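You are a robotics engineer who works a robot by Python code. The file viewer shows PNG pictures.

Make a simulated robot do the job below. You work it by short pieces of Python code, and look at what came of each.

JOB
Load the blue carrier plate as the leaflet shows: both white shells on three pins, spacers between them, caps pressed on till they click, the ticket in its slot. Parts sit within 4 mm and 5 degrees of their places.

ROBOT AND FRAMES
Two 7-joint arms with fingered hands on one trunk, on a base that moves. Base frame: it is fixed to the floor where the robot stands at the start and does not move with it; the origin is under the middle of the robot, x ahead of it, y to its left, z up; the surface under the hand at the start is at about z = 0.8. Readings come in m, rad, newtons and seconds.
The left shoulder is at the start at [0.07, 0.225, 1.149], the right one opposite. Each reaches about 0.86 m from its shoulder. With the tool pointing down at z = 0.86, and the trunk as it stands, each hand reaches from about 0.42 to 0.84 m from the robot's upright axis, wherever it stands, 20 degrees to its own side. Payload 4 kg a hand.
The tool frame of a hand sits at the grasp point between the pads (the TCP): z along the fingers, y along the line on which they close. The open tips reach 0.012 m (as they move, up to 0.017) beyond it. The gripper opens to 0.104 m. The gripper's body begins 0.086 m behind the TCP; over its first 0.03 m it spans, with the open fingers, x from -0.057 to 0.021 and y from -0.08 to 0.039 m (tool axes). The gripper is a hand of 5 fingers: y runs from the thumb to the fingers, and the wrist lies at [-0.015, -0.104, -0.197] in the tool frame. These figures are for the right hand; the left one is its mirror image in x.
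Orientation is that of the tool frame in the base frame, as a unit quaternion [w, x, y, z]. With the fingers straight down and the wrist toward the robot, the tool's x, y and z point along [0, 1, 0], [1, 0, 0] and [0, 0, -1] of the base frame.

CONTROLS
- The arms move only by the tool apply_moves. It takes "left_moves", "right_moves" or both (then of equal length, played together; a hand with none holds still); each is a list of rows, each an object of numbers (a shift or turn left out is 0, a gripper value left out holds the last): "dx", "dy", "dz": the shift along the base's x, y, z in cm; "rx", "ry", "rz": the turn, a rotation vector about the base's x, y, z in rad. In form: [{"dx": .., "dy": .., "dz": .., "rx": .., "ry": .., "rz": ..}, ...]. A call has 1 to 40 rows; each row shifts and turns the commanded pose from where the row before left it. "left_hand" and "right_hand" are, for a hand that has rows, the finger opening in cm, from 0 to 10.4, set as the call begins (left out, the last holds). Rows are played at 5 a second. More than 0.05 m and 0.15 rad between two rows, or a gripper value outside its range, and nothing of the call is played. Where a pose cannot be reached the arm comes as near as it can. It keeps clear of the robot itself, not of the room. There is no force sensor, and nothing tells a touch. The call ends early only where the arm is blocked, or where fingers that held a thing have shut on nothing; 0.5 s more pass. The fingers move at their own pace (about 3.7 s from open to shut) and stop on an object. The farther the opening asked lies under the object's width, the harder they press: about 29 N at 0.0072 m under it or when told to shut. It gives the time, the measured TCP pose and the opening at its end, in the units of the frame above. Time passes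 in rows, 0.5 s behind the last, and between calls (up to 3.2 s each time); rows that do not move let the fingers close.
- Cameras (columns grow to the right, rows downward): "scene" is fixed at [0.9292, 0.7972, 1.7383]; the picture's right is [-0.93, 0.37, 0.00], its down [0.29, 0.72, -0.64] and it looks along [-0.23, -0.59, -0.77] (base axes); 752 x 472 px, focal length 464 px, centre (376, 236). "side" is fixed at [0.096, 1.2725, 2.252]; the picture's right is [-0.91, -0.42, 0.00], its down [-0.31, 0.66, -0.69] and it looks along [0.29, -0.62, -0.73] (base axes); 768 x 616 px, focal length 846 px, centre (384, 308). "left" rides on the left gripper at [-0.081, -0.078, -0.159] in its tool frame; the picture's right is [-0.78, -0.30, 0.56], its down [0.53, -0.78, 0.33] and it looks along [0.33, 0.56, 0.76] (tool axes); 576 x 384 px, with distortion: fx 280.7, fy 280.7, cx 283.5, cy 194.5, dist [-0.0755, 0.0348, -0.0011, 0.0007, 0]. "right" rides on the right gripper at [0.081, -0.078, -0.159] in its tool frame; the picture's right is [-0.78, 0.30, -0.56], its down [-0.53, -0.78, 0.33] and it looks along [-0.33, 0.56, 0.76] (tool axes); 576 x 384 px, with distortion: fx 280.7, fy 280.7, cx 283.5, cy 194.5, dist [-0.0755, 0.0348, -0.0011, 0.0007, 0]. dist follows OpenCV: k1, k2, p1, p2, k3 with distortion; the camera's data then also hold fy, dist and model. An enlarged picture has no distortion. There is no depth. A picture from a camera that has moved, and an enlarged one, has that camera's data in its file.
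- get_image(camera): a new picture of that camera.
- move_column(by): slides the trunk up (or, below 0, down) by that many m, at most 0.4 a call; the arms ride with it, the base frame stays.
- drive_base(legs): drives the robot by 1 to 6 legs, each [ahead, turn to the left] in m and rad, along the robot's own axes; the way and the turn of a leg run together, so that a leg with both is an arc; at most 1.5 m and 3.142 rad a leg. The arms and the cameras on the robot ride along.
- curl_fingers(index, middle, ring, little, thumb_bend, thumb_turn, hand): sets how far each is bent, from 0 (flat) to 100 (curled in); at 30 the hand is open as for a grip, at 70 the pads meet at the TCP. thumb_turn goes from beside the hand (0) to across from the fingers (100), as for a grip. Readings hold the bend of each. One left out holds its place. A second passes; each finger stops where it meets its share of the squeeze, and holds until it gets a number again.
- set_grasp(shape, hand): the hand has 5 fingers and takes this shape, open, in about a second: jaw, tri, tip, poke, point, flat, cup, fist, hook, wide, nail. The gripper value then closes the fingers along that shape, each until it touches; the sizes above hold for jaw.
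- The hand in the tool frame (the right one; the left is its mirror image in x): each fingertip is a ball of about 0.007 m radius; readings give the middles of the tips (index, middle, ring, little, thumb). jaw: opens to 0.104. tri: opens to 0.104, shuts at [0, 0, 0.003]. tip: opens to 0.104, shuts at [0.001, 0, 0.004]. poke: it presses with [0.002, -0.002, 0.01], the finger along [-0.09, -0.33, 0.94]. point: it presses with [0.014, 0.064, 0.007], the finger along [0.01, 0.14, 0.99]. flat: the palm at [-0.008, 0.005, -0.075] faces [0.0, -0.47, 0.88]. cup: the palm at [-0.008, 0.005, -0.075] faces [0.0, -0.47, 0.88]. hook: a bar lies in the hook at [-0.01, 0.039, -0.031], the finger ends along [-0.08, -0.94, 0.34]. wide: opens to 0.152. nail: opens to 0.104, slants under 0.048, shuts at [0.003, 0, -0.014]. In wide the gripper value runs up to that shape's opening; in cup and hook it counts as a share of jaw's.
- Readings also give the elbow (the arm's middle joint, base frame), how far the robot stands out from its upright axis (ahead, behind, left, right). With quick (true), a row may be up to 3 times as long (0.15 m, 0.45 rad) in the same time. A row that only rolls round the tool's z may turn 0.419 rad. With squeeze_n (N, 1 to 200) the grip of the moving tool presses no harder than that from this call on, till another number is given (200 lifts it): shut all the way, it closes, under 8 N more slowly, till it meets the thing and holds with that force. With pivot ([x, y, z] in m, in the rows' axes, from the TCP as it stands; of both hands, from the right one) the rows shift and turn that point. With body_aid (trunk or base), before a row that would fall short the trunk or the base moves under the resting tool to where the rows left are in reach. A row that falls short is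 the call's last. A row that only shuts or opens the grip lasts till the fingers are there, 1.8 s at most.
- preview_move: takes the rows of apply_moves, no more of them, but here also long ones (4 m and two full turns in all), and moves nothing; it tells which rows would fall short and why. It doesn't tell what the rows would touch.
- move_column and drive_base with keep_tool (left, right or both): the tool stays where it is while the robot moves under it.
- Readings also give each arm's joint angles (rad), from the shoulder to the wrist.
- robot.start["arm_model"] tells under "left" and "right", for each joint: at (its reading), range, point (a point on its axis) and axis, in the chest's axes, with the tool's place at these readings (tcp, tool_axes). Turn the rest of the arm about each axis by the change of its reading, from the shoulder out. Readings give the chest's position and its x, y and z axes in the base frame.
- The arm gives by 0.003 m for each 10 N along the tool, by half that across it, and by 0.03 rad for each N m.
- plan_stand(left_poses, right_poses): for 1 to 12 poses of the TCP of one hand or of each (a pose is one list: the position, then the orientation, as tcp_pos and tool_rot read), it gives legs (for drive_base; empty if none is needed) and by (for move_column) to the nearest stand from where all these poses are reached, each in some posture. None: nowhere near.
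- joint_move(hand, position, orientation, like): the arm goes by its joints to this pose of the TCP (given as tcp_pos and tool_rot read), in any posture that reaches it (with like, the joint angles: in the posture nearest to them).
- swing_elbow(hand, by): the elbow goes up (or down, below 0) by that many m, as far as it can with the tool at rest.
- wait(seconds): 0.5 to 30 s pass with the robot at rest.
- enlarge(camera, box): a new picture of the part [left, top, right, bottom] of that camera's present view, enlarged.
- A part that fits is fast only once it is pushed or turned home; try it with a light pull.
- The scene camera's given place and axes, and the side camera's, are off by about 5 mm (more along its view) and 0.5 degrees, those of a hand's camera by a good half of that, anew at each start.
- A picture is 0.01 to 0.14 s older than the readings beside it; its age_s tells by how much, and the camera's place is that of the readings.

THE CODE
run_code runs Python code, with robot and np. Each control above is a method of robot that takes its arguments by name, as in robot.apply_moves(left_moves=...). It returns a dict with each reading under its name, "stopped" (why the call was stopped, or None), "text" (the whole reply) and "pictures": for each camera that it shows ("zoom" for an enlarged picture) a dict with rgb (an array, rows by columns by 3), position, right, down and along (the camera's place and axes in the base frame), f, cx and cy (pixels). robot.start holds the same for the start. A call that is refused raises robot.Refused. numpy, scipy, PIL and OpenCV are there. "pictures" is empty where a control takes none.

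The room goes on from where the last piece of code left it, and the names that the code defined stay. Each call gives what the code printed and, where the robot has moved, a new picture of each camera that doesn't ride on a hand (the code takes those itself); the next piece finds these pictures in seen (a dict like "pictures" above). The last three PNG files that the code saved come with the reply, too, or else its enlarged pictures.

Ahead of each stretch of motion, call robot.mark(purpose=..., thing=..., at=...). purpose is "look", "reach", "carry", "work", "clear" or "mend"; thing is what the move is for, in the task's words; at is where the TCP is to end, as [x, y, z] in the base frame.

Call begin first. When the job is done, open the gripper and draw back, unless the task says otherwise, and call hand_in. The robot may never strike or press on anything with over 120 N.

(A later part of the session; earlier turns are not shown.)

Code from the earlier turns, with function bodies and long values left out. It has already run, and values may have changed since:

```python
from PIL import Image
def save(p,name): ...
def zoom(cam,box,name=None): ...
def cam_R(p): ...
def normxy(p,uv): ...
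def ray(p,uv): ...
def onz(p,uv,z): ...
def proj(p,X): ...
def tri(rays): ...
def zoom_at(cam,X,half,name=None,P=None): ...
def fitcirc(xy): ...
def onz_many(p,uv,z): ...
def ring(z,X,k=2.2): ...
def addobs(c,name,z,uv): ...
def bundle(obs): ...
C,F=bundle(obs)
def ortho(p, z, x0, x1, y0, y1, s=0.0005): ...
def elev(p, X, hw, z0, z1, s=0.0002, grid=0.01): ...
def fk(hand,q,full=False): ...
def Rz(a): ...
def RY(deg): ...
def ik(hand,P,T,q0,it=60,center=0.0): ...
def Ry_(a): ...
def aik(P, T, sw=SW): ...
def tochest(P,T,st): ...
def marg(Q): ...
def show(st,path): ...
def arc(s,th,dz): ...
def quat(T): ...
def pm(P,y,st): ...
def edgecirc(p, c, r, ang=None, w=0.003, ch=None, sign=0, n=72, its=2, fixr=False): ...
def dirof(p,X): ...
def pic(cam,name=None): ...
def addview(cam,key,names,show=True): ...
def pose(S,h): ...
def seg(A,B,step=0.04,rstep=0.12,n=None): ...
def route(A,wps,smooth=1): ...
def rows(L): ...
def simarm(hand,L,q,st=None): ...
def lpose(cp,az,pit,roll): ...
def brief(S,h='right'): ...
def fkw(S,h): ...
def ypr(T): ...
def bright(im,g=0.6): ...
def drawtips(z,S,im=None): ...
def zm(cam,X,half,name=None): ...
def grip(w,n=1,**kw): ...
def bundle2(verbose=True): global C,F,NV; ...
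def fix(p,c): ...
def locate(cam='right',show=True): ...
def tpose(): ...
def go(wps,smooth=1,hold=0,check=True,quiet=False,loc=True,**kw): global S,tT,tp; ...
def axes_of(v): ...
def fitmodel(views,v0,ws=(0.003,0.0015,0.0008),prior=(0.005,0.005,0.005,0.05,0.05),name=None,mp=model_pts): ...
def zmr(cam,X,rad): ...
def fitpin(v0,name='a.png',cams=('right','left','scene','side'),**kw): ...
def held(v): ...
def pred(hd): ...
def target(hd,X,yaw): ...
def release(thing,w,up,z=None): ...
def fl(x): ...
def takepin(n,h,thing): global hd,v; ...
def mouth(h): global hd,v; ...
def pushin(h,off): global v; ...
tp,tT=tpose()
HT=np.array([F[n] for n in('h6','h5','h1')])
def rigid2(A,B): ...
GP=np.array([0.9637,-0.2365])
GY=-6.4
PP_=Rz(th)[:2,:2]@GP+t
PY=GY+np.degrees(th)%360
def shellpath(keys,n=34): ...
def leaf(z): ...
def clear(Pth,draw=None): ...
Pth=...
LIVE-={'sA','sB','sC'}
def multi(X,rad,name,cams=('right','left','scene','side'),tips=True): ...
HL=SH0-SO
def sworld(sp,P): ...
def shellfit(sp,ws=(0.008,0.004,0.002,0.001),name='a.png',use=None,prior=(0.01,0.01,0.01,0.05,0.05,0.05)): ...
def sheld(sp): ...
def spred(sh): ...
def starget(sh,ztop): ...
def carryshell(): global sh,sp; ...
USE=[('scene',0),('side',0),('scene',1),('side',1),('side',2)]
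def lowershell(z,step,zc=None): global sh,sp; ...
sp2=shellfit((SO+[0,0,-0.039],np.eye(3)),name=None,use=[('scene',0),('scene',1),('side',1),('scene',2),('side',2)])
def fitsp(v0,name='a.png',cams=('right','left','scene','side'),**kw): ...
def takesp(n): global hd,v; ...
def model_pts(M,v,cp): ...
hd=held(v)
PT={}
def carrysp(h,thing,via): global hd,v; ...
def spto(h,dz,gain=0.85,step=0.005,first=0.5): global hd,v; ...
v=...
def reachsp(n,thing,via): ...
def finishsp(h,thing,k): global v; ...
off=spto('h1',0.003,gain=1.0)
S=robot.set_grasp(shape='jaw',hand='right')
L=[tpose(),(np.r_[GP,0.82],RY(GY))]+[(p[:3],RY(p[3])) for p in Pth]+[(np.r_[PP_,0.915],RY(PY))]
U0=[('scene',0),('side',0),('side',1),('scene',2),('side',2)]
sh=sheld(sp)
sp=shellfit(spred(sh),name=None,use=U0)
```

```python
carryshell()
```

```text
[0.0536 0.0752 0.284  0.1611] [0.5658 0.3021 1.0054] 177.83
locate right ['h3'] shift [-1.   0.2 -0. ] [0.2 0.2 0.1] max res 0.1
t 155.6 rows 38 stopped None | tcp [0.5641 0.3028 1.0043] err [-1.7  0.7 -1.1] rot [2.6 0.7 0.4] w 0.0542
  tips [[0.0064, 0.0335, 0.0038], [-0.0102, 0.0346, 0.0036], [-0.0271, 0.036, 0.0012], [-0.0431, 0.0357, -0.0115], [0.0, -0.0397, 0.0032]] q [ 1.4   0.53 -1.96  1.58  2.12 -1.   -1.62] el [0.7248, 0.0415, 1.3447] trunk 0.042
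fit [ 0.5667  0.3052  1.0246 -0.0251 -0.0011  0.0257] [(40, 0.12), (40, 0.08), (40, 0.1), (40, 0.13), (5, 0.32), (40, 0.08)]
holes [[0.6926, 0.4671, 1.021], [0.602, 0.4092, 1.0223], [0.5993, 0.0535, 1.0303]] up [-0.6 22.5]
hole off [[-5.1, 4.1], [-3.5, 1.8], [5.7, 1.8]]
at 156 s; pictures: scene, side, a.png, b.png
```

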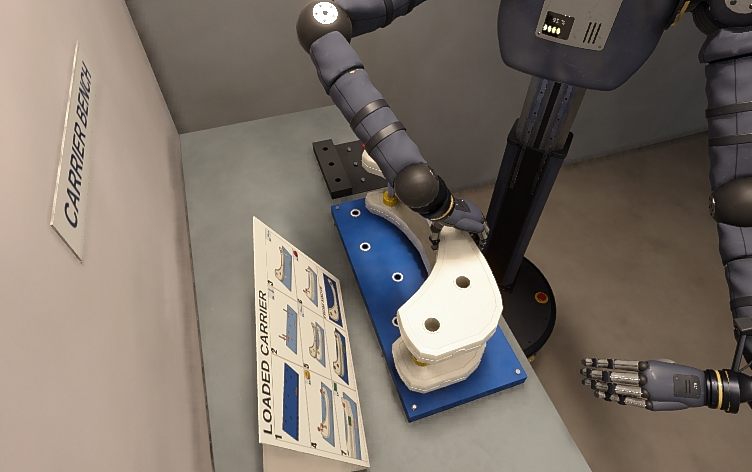

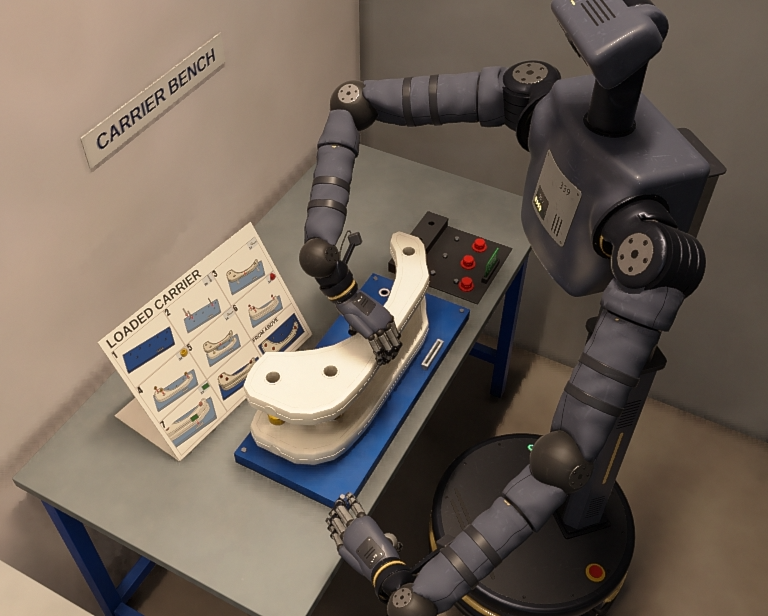

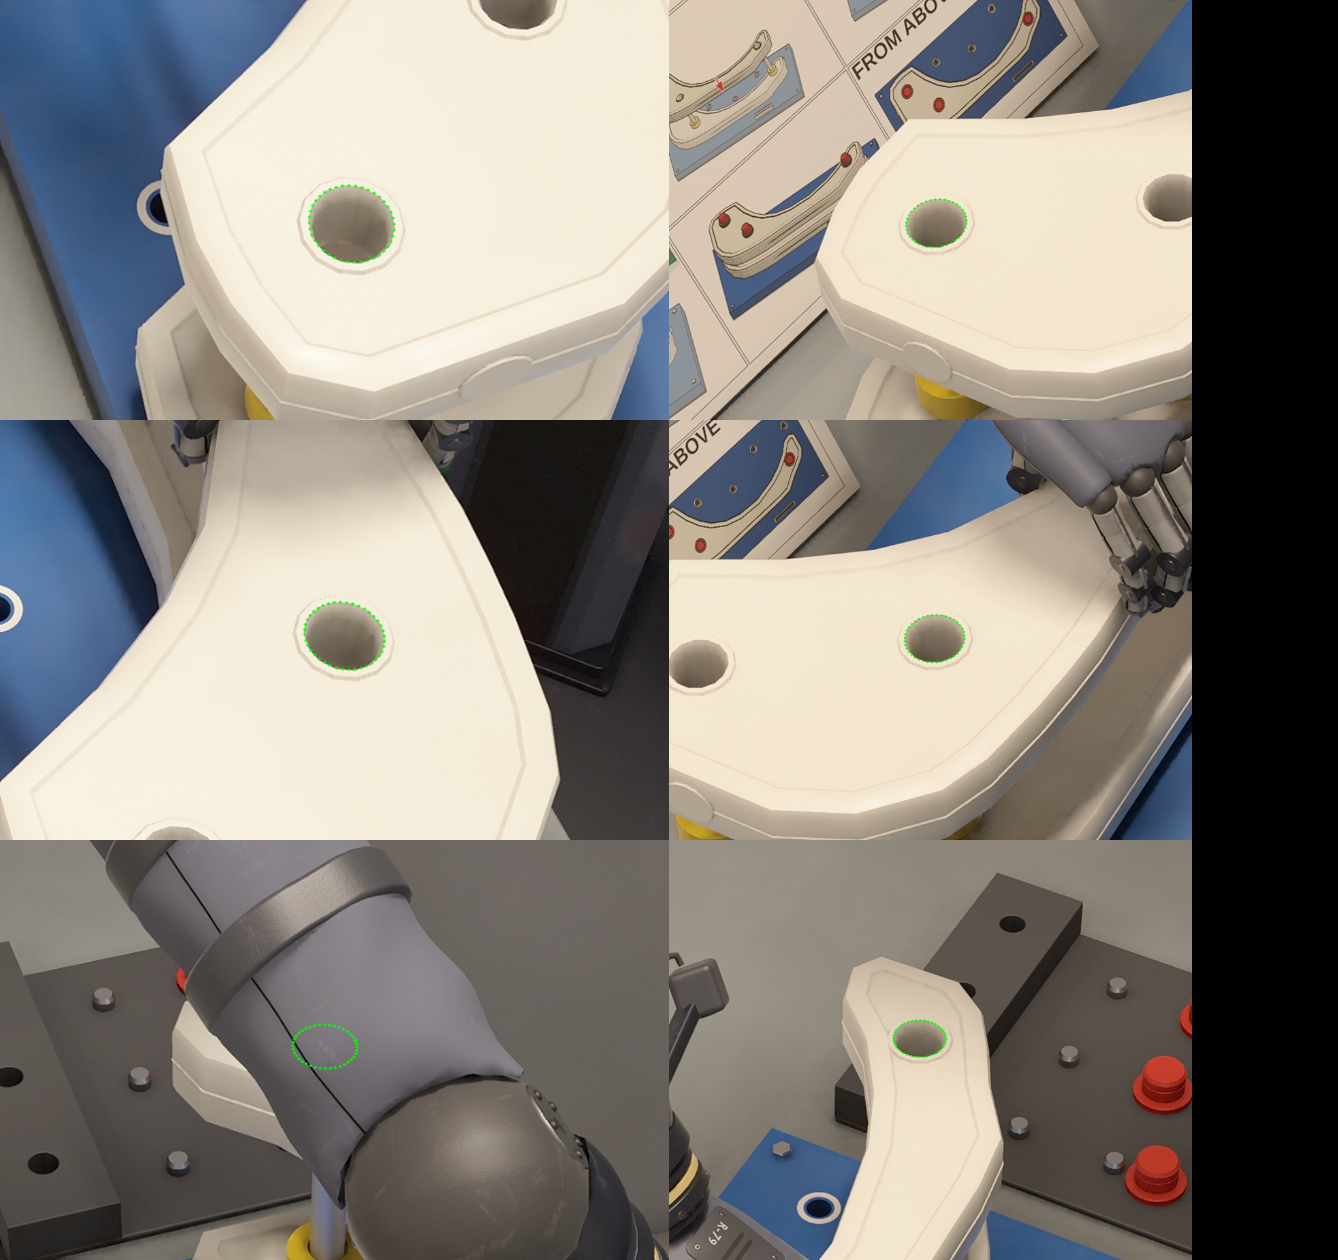

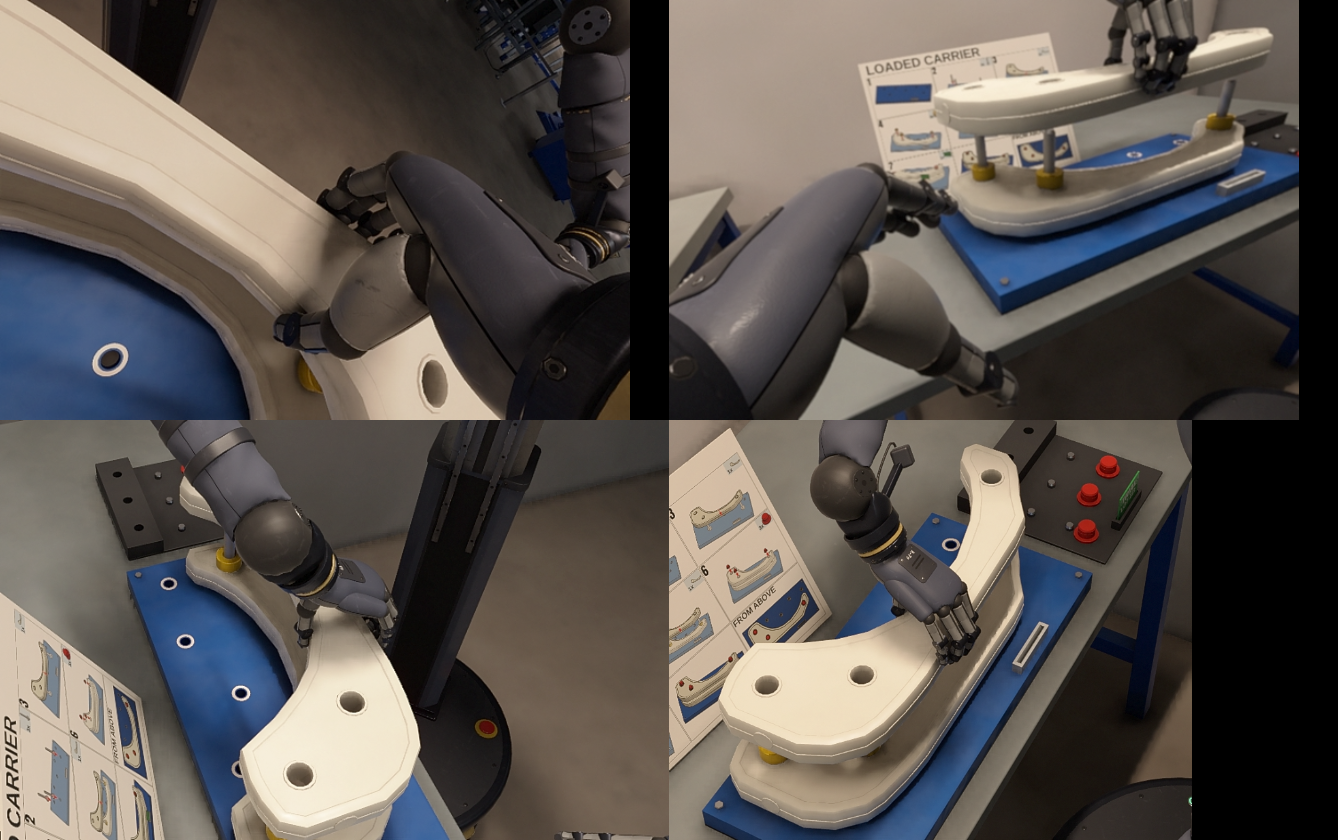

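```python
def hoff(): return np.linalg.norm((sworld(sp,HL)-HT)[:,:2],axis=1).max()
lowershell(1.011,0.005)
if hoff()<0.003:
    lowershell(0.952,0.011,1.004)
```

```text
locate right ['h3'] shift [-1.6  0.1 -0.1] [0.4 0.2 0.1] max res 0.1
t 156.7 rows 3 stopped None | tcp [0.5643 0.3028 0.9908] err [-0.6  0.4  0.1] rot [-3.8  0.2  1.8] w 0.0542
  tips [[0.0064, 0.0335, 0.0038], [-0.0102, 0.0346, 0.0036], [-0.0271, 0.036, 0.0012], [-0.0431, 0.0357, -0.0115], [0.0, -0.0397, 0.0032]] q [ 1.36  0.54 -1.95  1.57  2.1  -0.96 -1.63] el [0.7248, 0.0382, 1.3362] trunk 0.042
fit [ 0.5676  0.3041  1.0108  0.0097  0.0007 -0.0009] [(40, 0.16), (40, 0.1), (40, 0.14), (40, 0.12), (40, 0.05)]
holes [[0.6976, 0.4628, 1.0116], [0.6056, 0.4071, 1.0114], [0.5939, 0.0516, 1.0093]] up [ 1.  -5.9]
hole off [[-0.1, -0.2], [0.0, -0.2], [0.3, -0.1]]
locate right ['h3', 'pin4'] shift [-0.6  0.6 -0. ] [0.1 0.5 0.5] max res 0.3
t 158.2 rows 6 stopped None | tcp [0.5656 0.3018 0.9326] err [ 1.3 -1.1  0.6] rot [-0.5 -0.2 -0.1] w 0.0542
  tips [[0.0064, 0.0344, 0.0035], [-0.0102, 0.0346, 0.0036], [-0.0273, 0.0349, 0.0005], [-0.0423, 0.035, -0.0113], [0.0005, -0.0403, 0.0032]] q [ 1.25  0.48 -1.97  1.43  2.1  -0.93 -1.72] el [0.712, 0.0511, 1.3025] trunk 0.042
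fit [ 0.5685  0.3027  0.9529  0.002  -0.0008 -0.0121] [(40, 0.22), (40, 0.12), (40, 0.19), (40, 0.23), (36, 0.07)]
holes [[0.7006, 0.4597, 0.9533], [0.6078, 0.4053, 0.9531], [0.5915, 0.0499, 0.9525]] up [-1.  -1.5]
hole off [[2.9, -3.2], [2.3, -2.0], [-2.1, -1.8]]
at 158 s; pictures: scene, side, a.png
```

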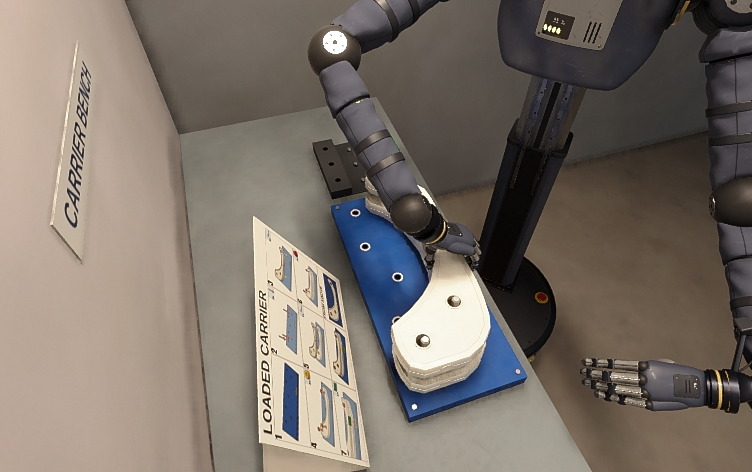

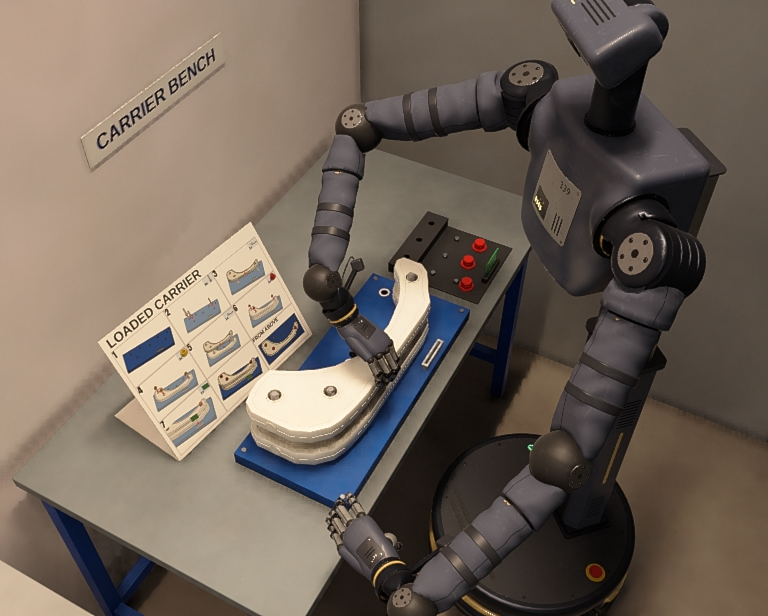

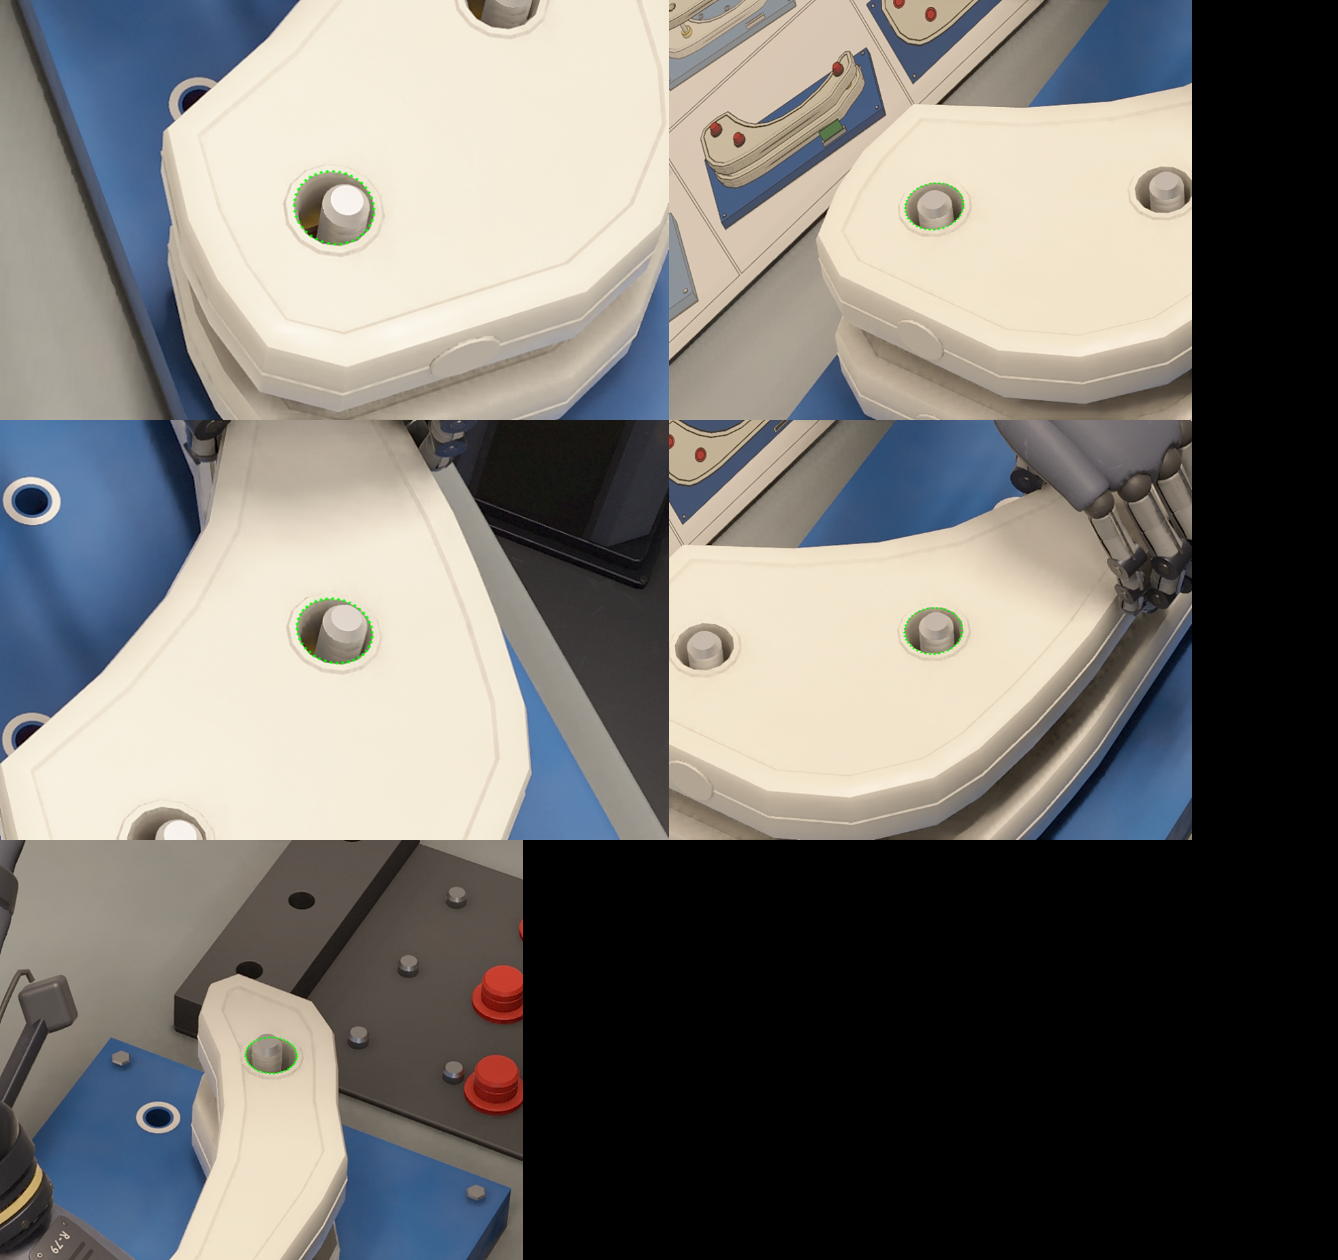

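```python
lowershell(0.9485,0.003)
if hoff()<0.0025: lowershell(0.9435,0.003)
```

```text
locate right ['h3', 'pin4'] shift [ 0.1  0.5 -0.1] [-0.  -0.  -0.3] max res 0.1
t 158.8 rows 2 stopped None | tcp [0.5655 0.3031 0.9284] err [ 0.9 -0.2  0.2] rot [ 3.   2.4 -4. ] w 0.0542
  tips [[0.0064, 0.0344, 0.0035], [-0.0102, 0.0346, 0.0036], [-0.0273, 0.0349, 0.0005], [-0.0423, 0.035, -0.0113], [0.0005, -0.0403, 0.0032]] q [ 1.24  0.47 -1.96  1.41  2.1  -0.94 -1.74] el [0.7101, 0.0506, 1.2978] trunk 0.042
fit [ 0.5684  0.304   0.9485 -0.0029  0.0008  0.0002] [(40, 0.22), (36, 0.2), (35, 0.19), (35, 0.25), (35, 0.11)]
holes [[0.6992, 0.4621, 0.9481], [0.6069, 0.4069, 0.9484], [0.5935, 0.0514, 0.9484]] up [ 3.3 -0.1]
hole off [[1.5, -0.8], [1.3, -0.4], [-0.0, -0.3]]
locate right ['h3', 'pin4'] shift [-0.5 -0.4 -1.7] [ 0.1 -0.3 -0.1] max res 0.2
t 159.5 rows 2 stopped None | tcp [0.5646 0.3037 0.9252] err [-0.   0.3  1.9] rot [ 1.3 -7.1  2.3] w 0.0542
  tips [[0.0063, 0.0331, 0.0038], [-0.0124, 0.0351, 0.0039], [-0.0273, 0.0349, 0.0005], [-0.0435, 0.0359, -0.0117], [0.0005, -0.0403, 0.0032]] q [ 1.24  0.47 -1.97  1.4   2.09 -0.93 -1.74] el [0.7099, 0.0539, 1.2985] trunk 0.042
fit [ 0.5674  0.3045  0.9451 -0.0032 -0.0015 -0.0064] [(38, 0.14), (34, 0.12), (35, 0.16), (33, 0.14), (37, 0.1)]
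holes [[0.6982, 0.4626, 0.9459], [0.6058, 0.4074, 0.9452], [0.5924, 0.0519, 0.9458]] up [-8.6  1.9]
hole off [[0.5, -0.4], [0.3, 0.1], [-1.2, 0.2]]
at 160 s; pictures: scene, side, a.png
```

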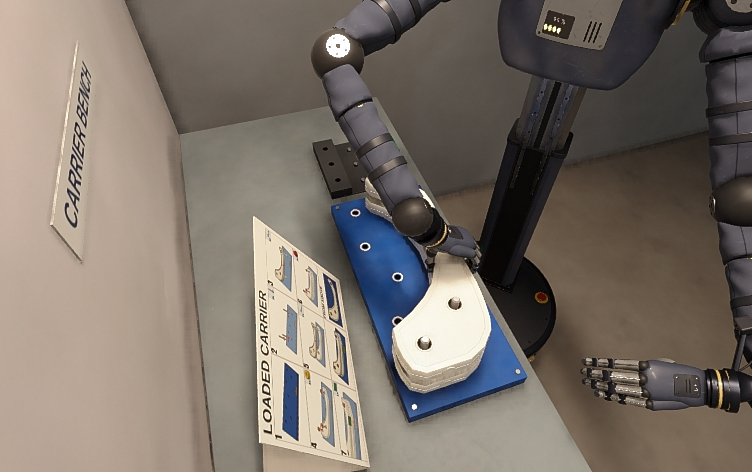

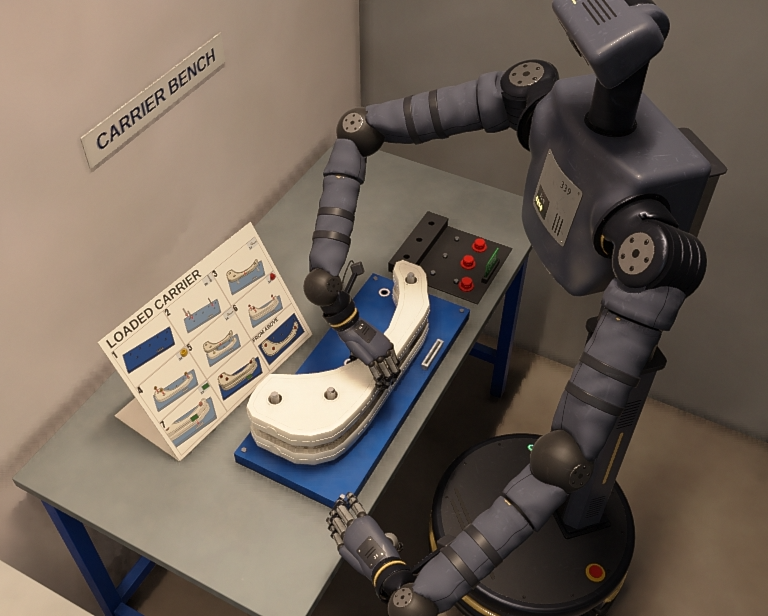

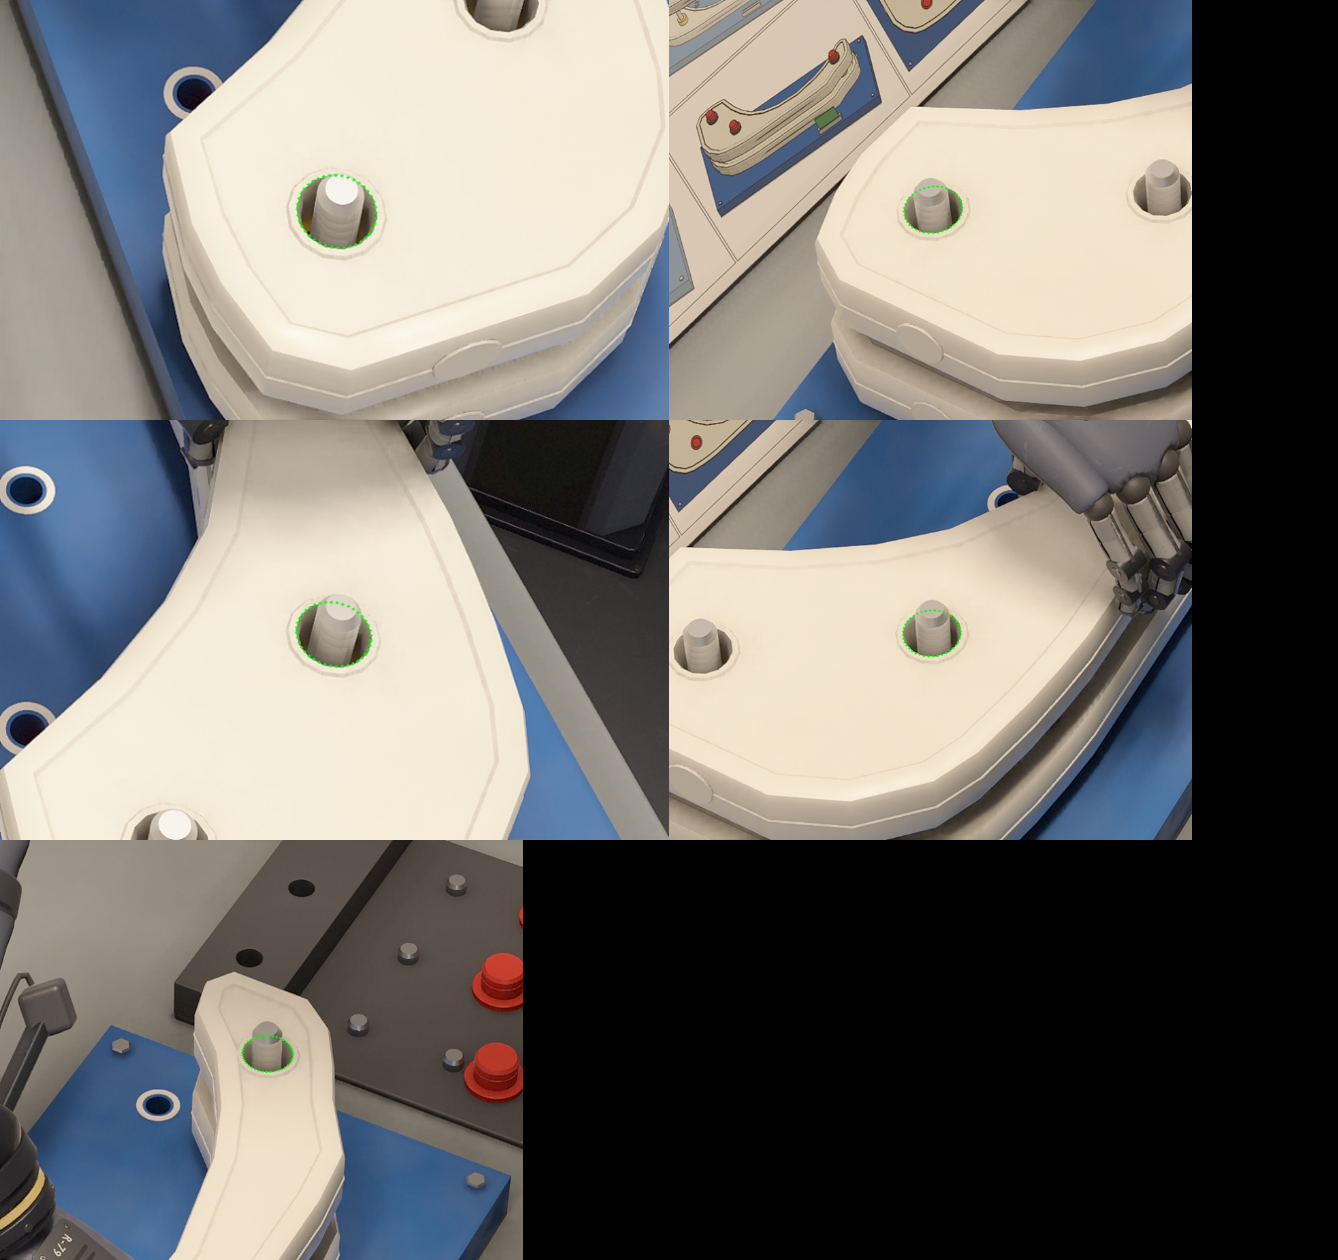

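```python
robot.mark(purpose='clear',thing='second white shell',at=fl([tp[0],tp[1]-0.02,1.0]))
go([(tp,tT,1,1,1),(tp+[0.002,0,0.04],tT,0.021),(tp+[0.005,-0.02,0.075],tT,0.045)],smooth=0,right_hand=8.8,loc=False)
sp=shellfit(sp,use=USE,ws=(0.003,0.002,0.001),name=None); print('hole off',((sworld(sp,HL)-HT)[:,:2]*1000).round(1).tolist()); spU=sp
X=F['cap0']; robot.mark(purpose='reach',thing='first cap',at=fl([X[0],X[1],0.8225]))
S=robot.set_grasp(shape='tri',hand='right'); locate(show=False)
go([((0.60,0.07,1.0),RY(140),0.045,0.14),((0.565,-0.07,0.975),RY(110),0.045,0.14),(np.r_[X[0]+0.004,X[1],0.885],RY(90),0.045,0.14),(np.r_[X[:2],0.848],RY(90),0.02)],smooth=1,right_hand=4.2)
Image.fromarray(drawtips(pic('right'),S)).save('a.png')
locate('left',False); X=F['cap1']
Image.fromarray(np.hstack([elev(zmr(c,F[n],0.03),F[n],0.025,0.785,0.845,0.0001,0.005) for c,n in[('left','cap0'),('side','cap2')]])).save('b.png')
```

```text
t 161.6 rows 4 stopped None | tcp [0.5681 0.2814 0.9981] err [-1.5 -2.3 -2.2] rot [ 2.4 -0.8 -0.5] w 0.0899
  tips [[0.006, 0.0512, 0.0041], [-0.0117, 0.0512, 0.0041], [-0.0274, 0.0513, 0.0002], [-0.0418, 0.0497, -0.0152], [0.0, -0.0514, 0.003]] q [ 1.39  0.59 -1.97  1.64  2.09 -0.96 -1.62] el [0.73, 0.022, 1.3467] trunk 0.042
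fit [ 0.5678  0.3045  0.9452  0.0006  0.008  -0.0002] [(39, 0.18), (34, 0.13), (34, 0.15), (33, 0.15), (37, 0.11)]
holes [[0.6986, 0.4625, 0.9451], [0.6063, 0.4074, 0.9451], [0.5928, 0.0519, 0.9456]] up [-0.6  1.4]
hole off [[0.9, -0.4], [0.7, 0.0], [-0.8, 0.2]]
locate right ['cap0'] shift [-1.   0.2 -0.4] [ 0.1 -0.2  0. ] max res 0.1
t 167.7 rows 14 stopped None | tcp [ 0.5167 -0.1147  0.8466] err [ 1.1 -1.3 -1.4] rot [4.9 6.4 1.9] w 0.0421
  tips [[0.0089, 0.0283, 0.004], [-0.0095, 0.0279, 0.0042], [-0.0006, -0.0277, 0.0028]] q [-0.96  0.2   0.54  1.84  1.38 -1.06 -1.73] el [0.2728, -0.2664, 1.2061] trunk 0.042
at 168 s; pictures: scene, side, a.png, b.png
```

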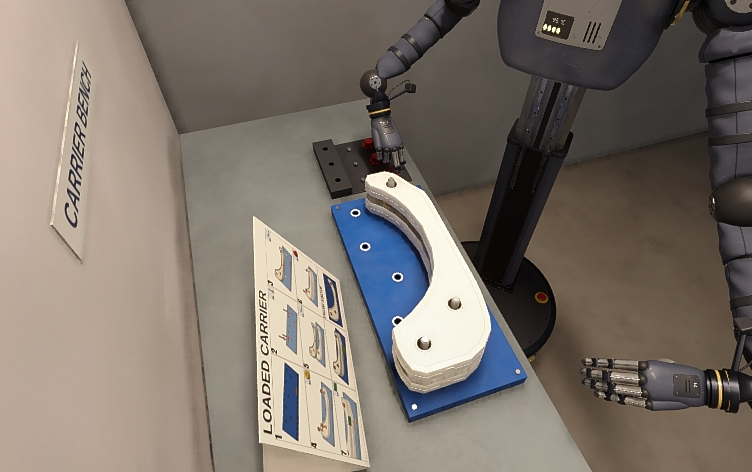

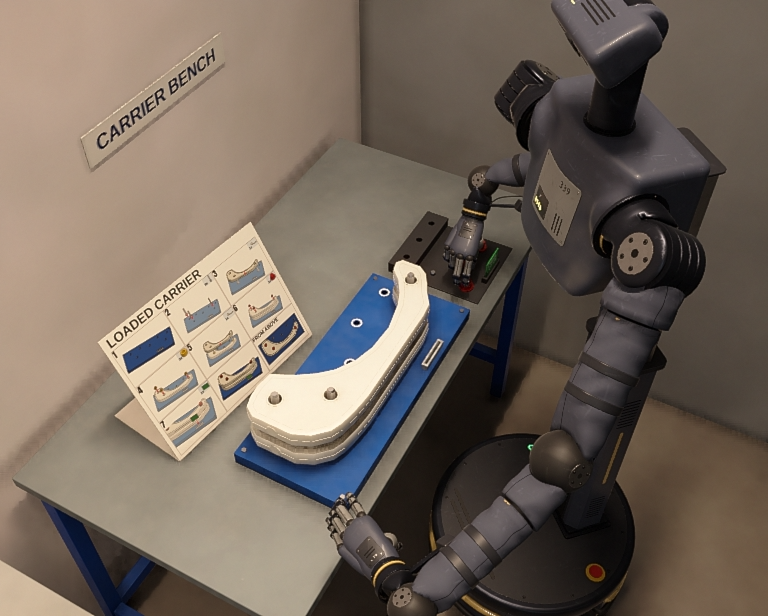

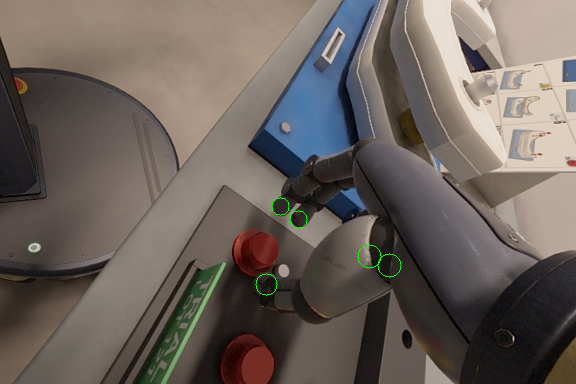

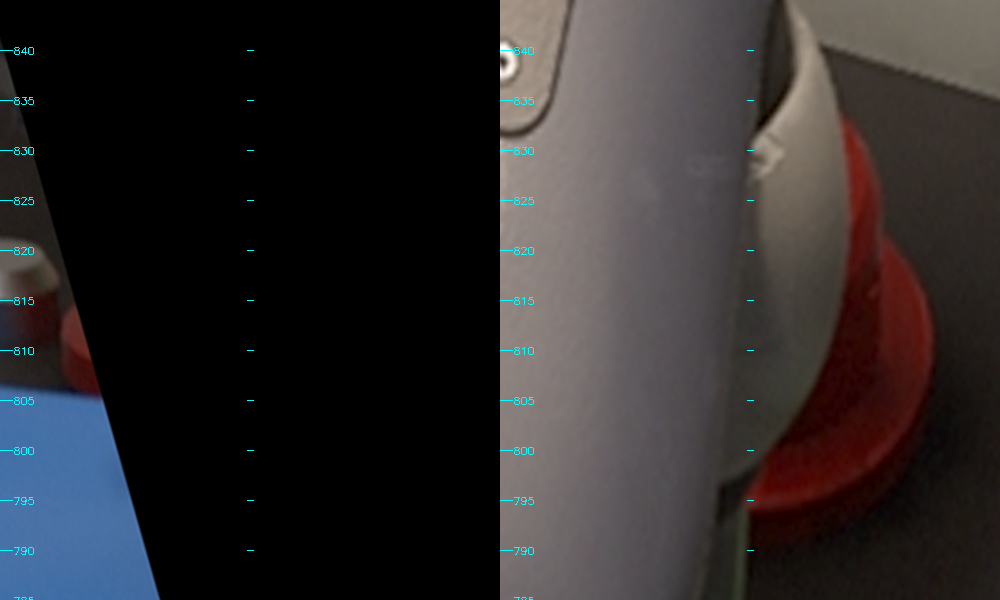

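```python
CPM=[('c',0.0115,0,85,16),('f',0.013,-0.0015,80,16),('s',0.013,-0.009,-0.003,4),('c',0.018,-0.0213,85,20),('c',0.013,-0.0015,80,12)]
CPL=[('f',0.0115,0,70,12),('s',0.013,-0.014,-0.003,6),('c',0.018,-0.0213,85,20),('s',0.018,-0.0205,-0.0185,2)]
def fitcap(v0,name='a.png',cams=('right','left','side'),**kw):
    c=np.array(v0[:3])-[0,0,0.011]
    return fitmodel([(zmr(k,c,0.04),CPL if k=='left' else CPM) for k in cams],v0,name=name,**kw)
fitcap(np.r_[F['cap0'],0,0],cams=('right','side'),name='c.png',ws=(0.001,0.0008))
def takecap(n):
    global v,hd
    X=F[n]; go([(np.r_[X[:2],0.836],RY(90)),(np.r_[X[:2],0.8225],RY(90),0.007)],smooth=0,quiet=True)
    e=tT.T@(X-tp); print('cap top in tool',e); assert abs(e[0])<0.003 and abs(e[1])<0.0035 and -0.007<e[2]<-0.002
    LIVE.discard(n); grip(0,squeeze_n=15)
    v=fitcap(np.r_[X,0,0],cams=('right','side'),prior=(0.003,0.003,0.001,0.02,0.02)); hd=held(v); print(hd)
takecap('cap0'); multi(tp,0.05,'b.png',cams=('right','side'))
```

```text
fit [ 0.5154 -0.1136  0.8279 -0.0155 -0.0177] [(64, 0.13), (56, 0.27)]
t 168.5 rows 3 stopped None | tcp [ 0.5164 -0.1143  0.8227] err [ 0.8 -0.9  0.2] rot [ 2.7 -1.   3.3] w 0.0421
cap top in tool [ 0.0007  0.0009 -0.0046]
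locate right [] shift [0. 0. 0.] [0. 0. 0.] max res None
t 170.4 rows 1 stopped None | tcp [ 0.5169 -0.114   0.8233] err [0.5 0.2 0.6] rot [-0.2 -0.5  0.1] w 0.0178
  tips [[0.0091, 0.0156, 0.0033], [-0.0076, 0.0165, 0.0044], [-0.0001, -0.0168, 0.0028]] q [-0.92  0.19  0.51  1.76  1.37 -1.03 -1.78] el [0.2773, -0.2578, 1.1921] trunk 0.042
fit [ 0.5167 -0.1129  0.8266 -0.031   0.0262] [(56, 0.21), (46, 0.4)]
(array([ 0.0001,  0.0011, -0.0033]), array([ 0.0295,  0.0288, -0.9991]))
at 170 s; pictures: scene, side, c.png, a.png, b.png
```

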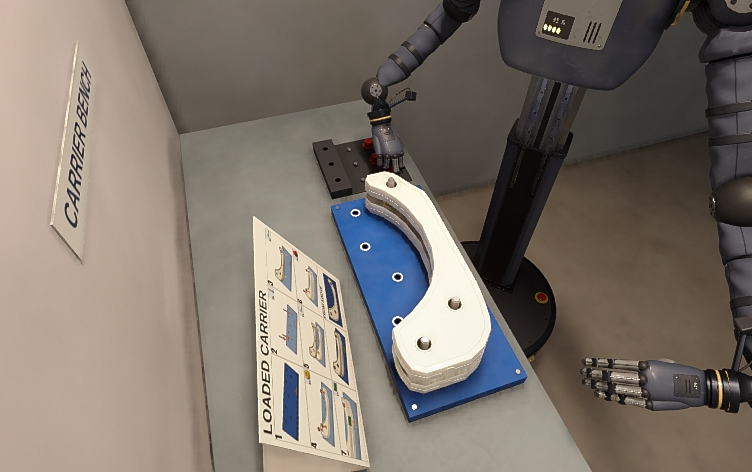

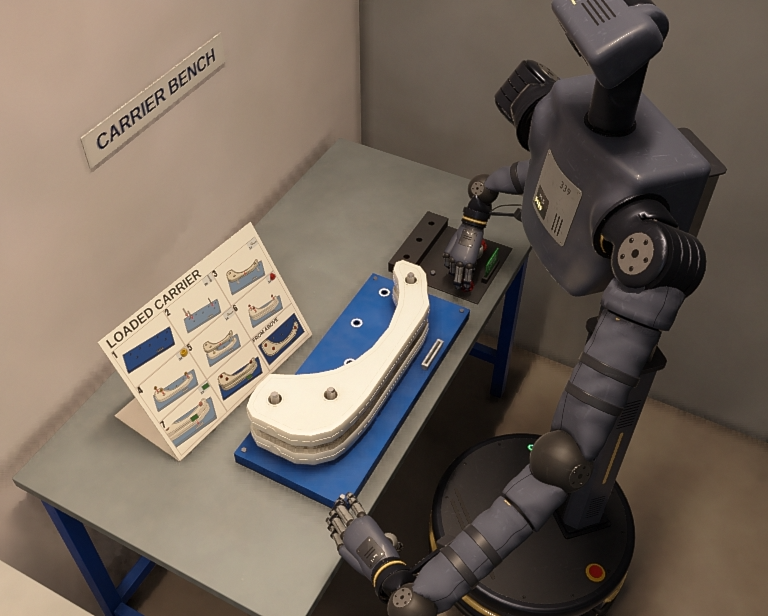

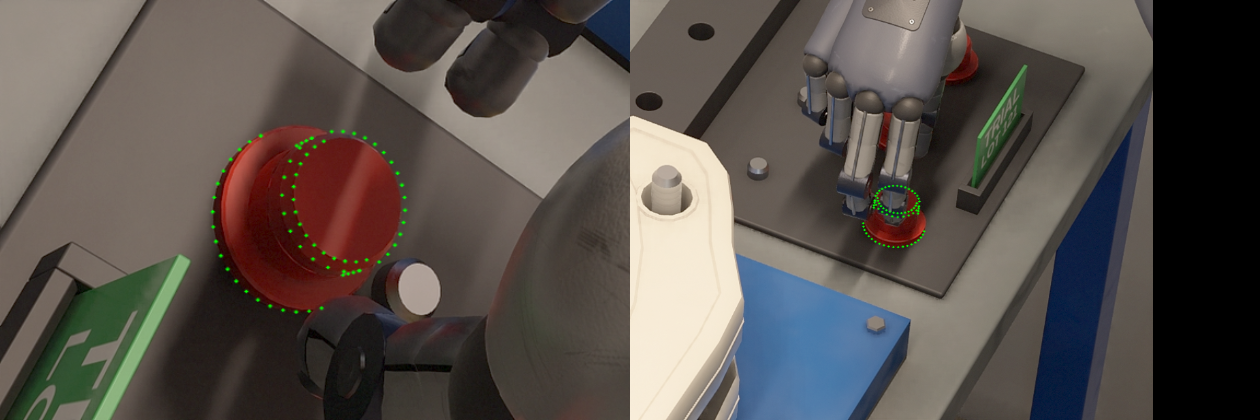

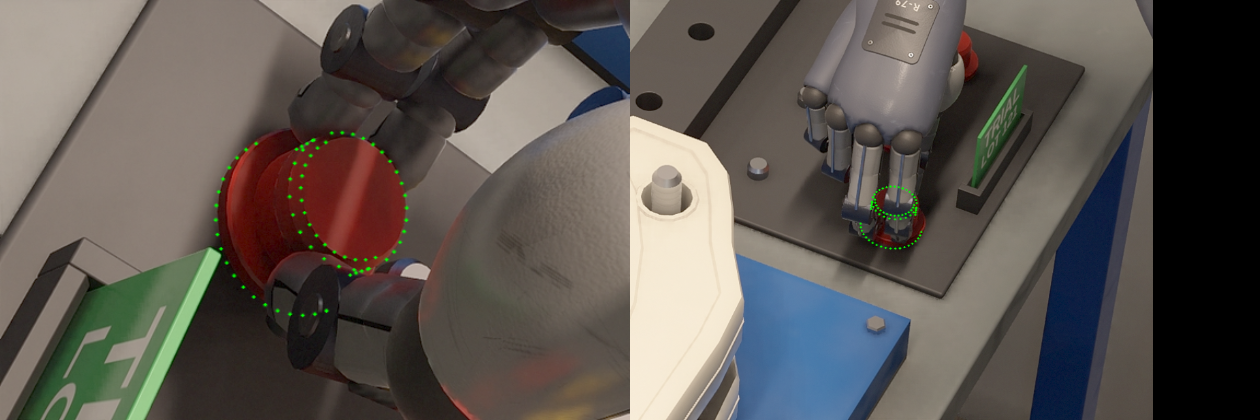

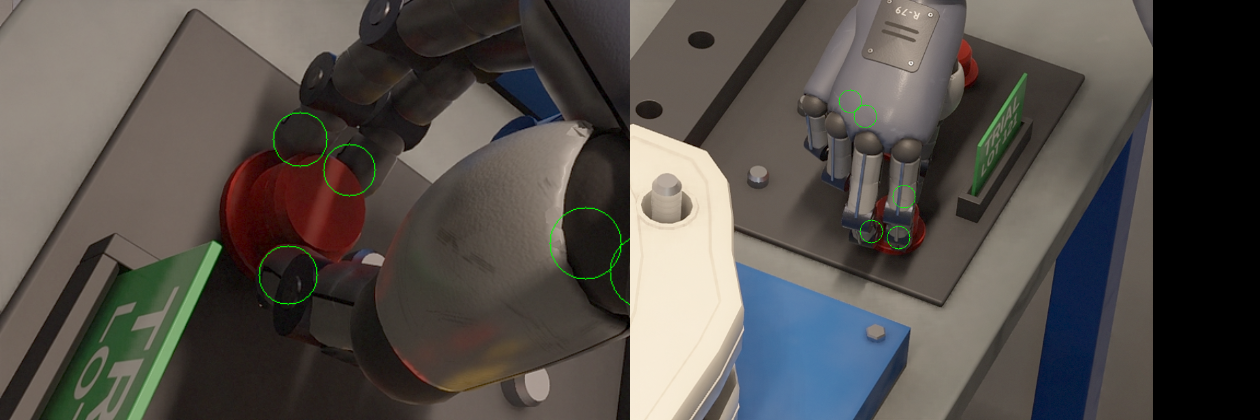

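```python
PTM2=[('c',0.0055,0,180,24),('s',0.008,-0.014,-0.005,5),('c',0.008,-0.004,80,12)]
PTL2=[('s',0.008,-0.016,-0.005,8),('f',0.0055,0,70,8)]
def pintop(h,name=None):
    X=PT[h]; x=fitmodel([(zmr(k,X,0.04),PTL2 if k=='left' else PTM2) for k in('left','scene','side')],np.r_[X,0,0],ws=(0.0015,0.001,0.0006),prior=(0.003,0.003,0.003,0.005,0.005),name=name)
    print(h,'moved',((x[:3]-X)*1000).round(1)); return x[:3]
locate('left',False)
for h in PT: PT[h]=(PT[h]+pintop(h))/2
CH=0.0213
def capoff(h): return v[:3]-CH*axes_of(v)-PT[h]
def carrycap(h,thing,via):
    global v,hd
    hd=held(np.r_[v[:3],0,0]); Tg=target(hd,PT[h]+[0,0,CH+0.007],90); robot.mark(purpose='carry',thing=thing,at=fl([*Tg[0][:2],0.963]))
    go([(tp+[0,0,0.025],tT,0.013)]+[(p,RY(90),0.046) for p in via]+[(Tg[0]+[0,-0.005,0.018],Tg[1],0.046),(Tg[0],Tg[1],0.01)],smooth=1)
    locate('left',False); v=fitcap(pred(hd)); print('off',capoff(h)*1000,held(v))
carrycap('h6','first cap',[(0.575,-0.11,0.925),(0.66,-0.04,1.005)])
```

```text
fit [ 0.6983  0.4633  0.9635 -0.0011 -0.0121] [(23, 0.14), (42, 0.06), (40, 0.33)]
h6 moved [0.  0.2 0.1]
fit [0.6055 0.4072 0.9633 0.0167 0.0018] [(21, 0.17), (43, 0.12), (38, 0.22)]
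h5 moved [ 0.1 -0.  -0.1]
fit [ 0.5937  0.052   0.9638  0.     -0.0015] [(22, 0.16), (45, 0.09), (40, 0.3)]
h1 moved [-0.1  0.2  0.2]
locate right [] shift [0. 0. 0.] [0. 0. 0.] max res None
t 175.1 rows 21 stopped None | tcp [0.6982 0.464  0.9889] err [-0.2  1.9  0.5] rot [-5.5 -1.9 -4. ] w 0.019
  tips [[0.0091, 0.0156, 0.0033], [-0.0093, 0.0153, 0.0032], [-0.0001, -0.0168, 0.0028]] q [ 0.67  0.16 -0.59  1.23  0.7  -1.12 -0.38] el [0.6001, 0.0707, 1.1549] trunk 0.042
fit [ 0.6979  0.4652  0.9926 -0.0722  0.0071] [(65, 0.24), (33, 0.3), (53, 0.23)]
off [1.1299 1.866  7.9236] (array([ 0.0003,  0.0012, -0.0036]), array([ 0.0687,  0.0038, -0.9976]))
at 175 s; pictures: scene, side, a.png
```

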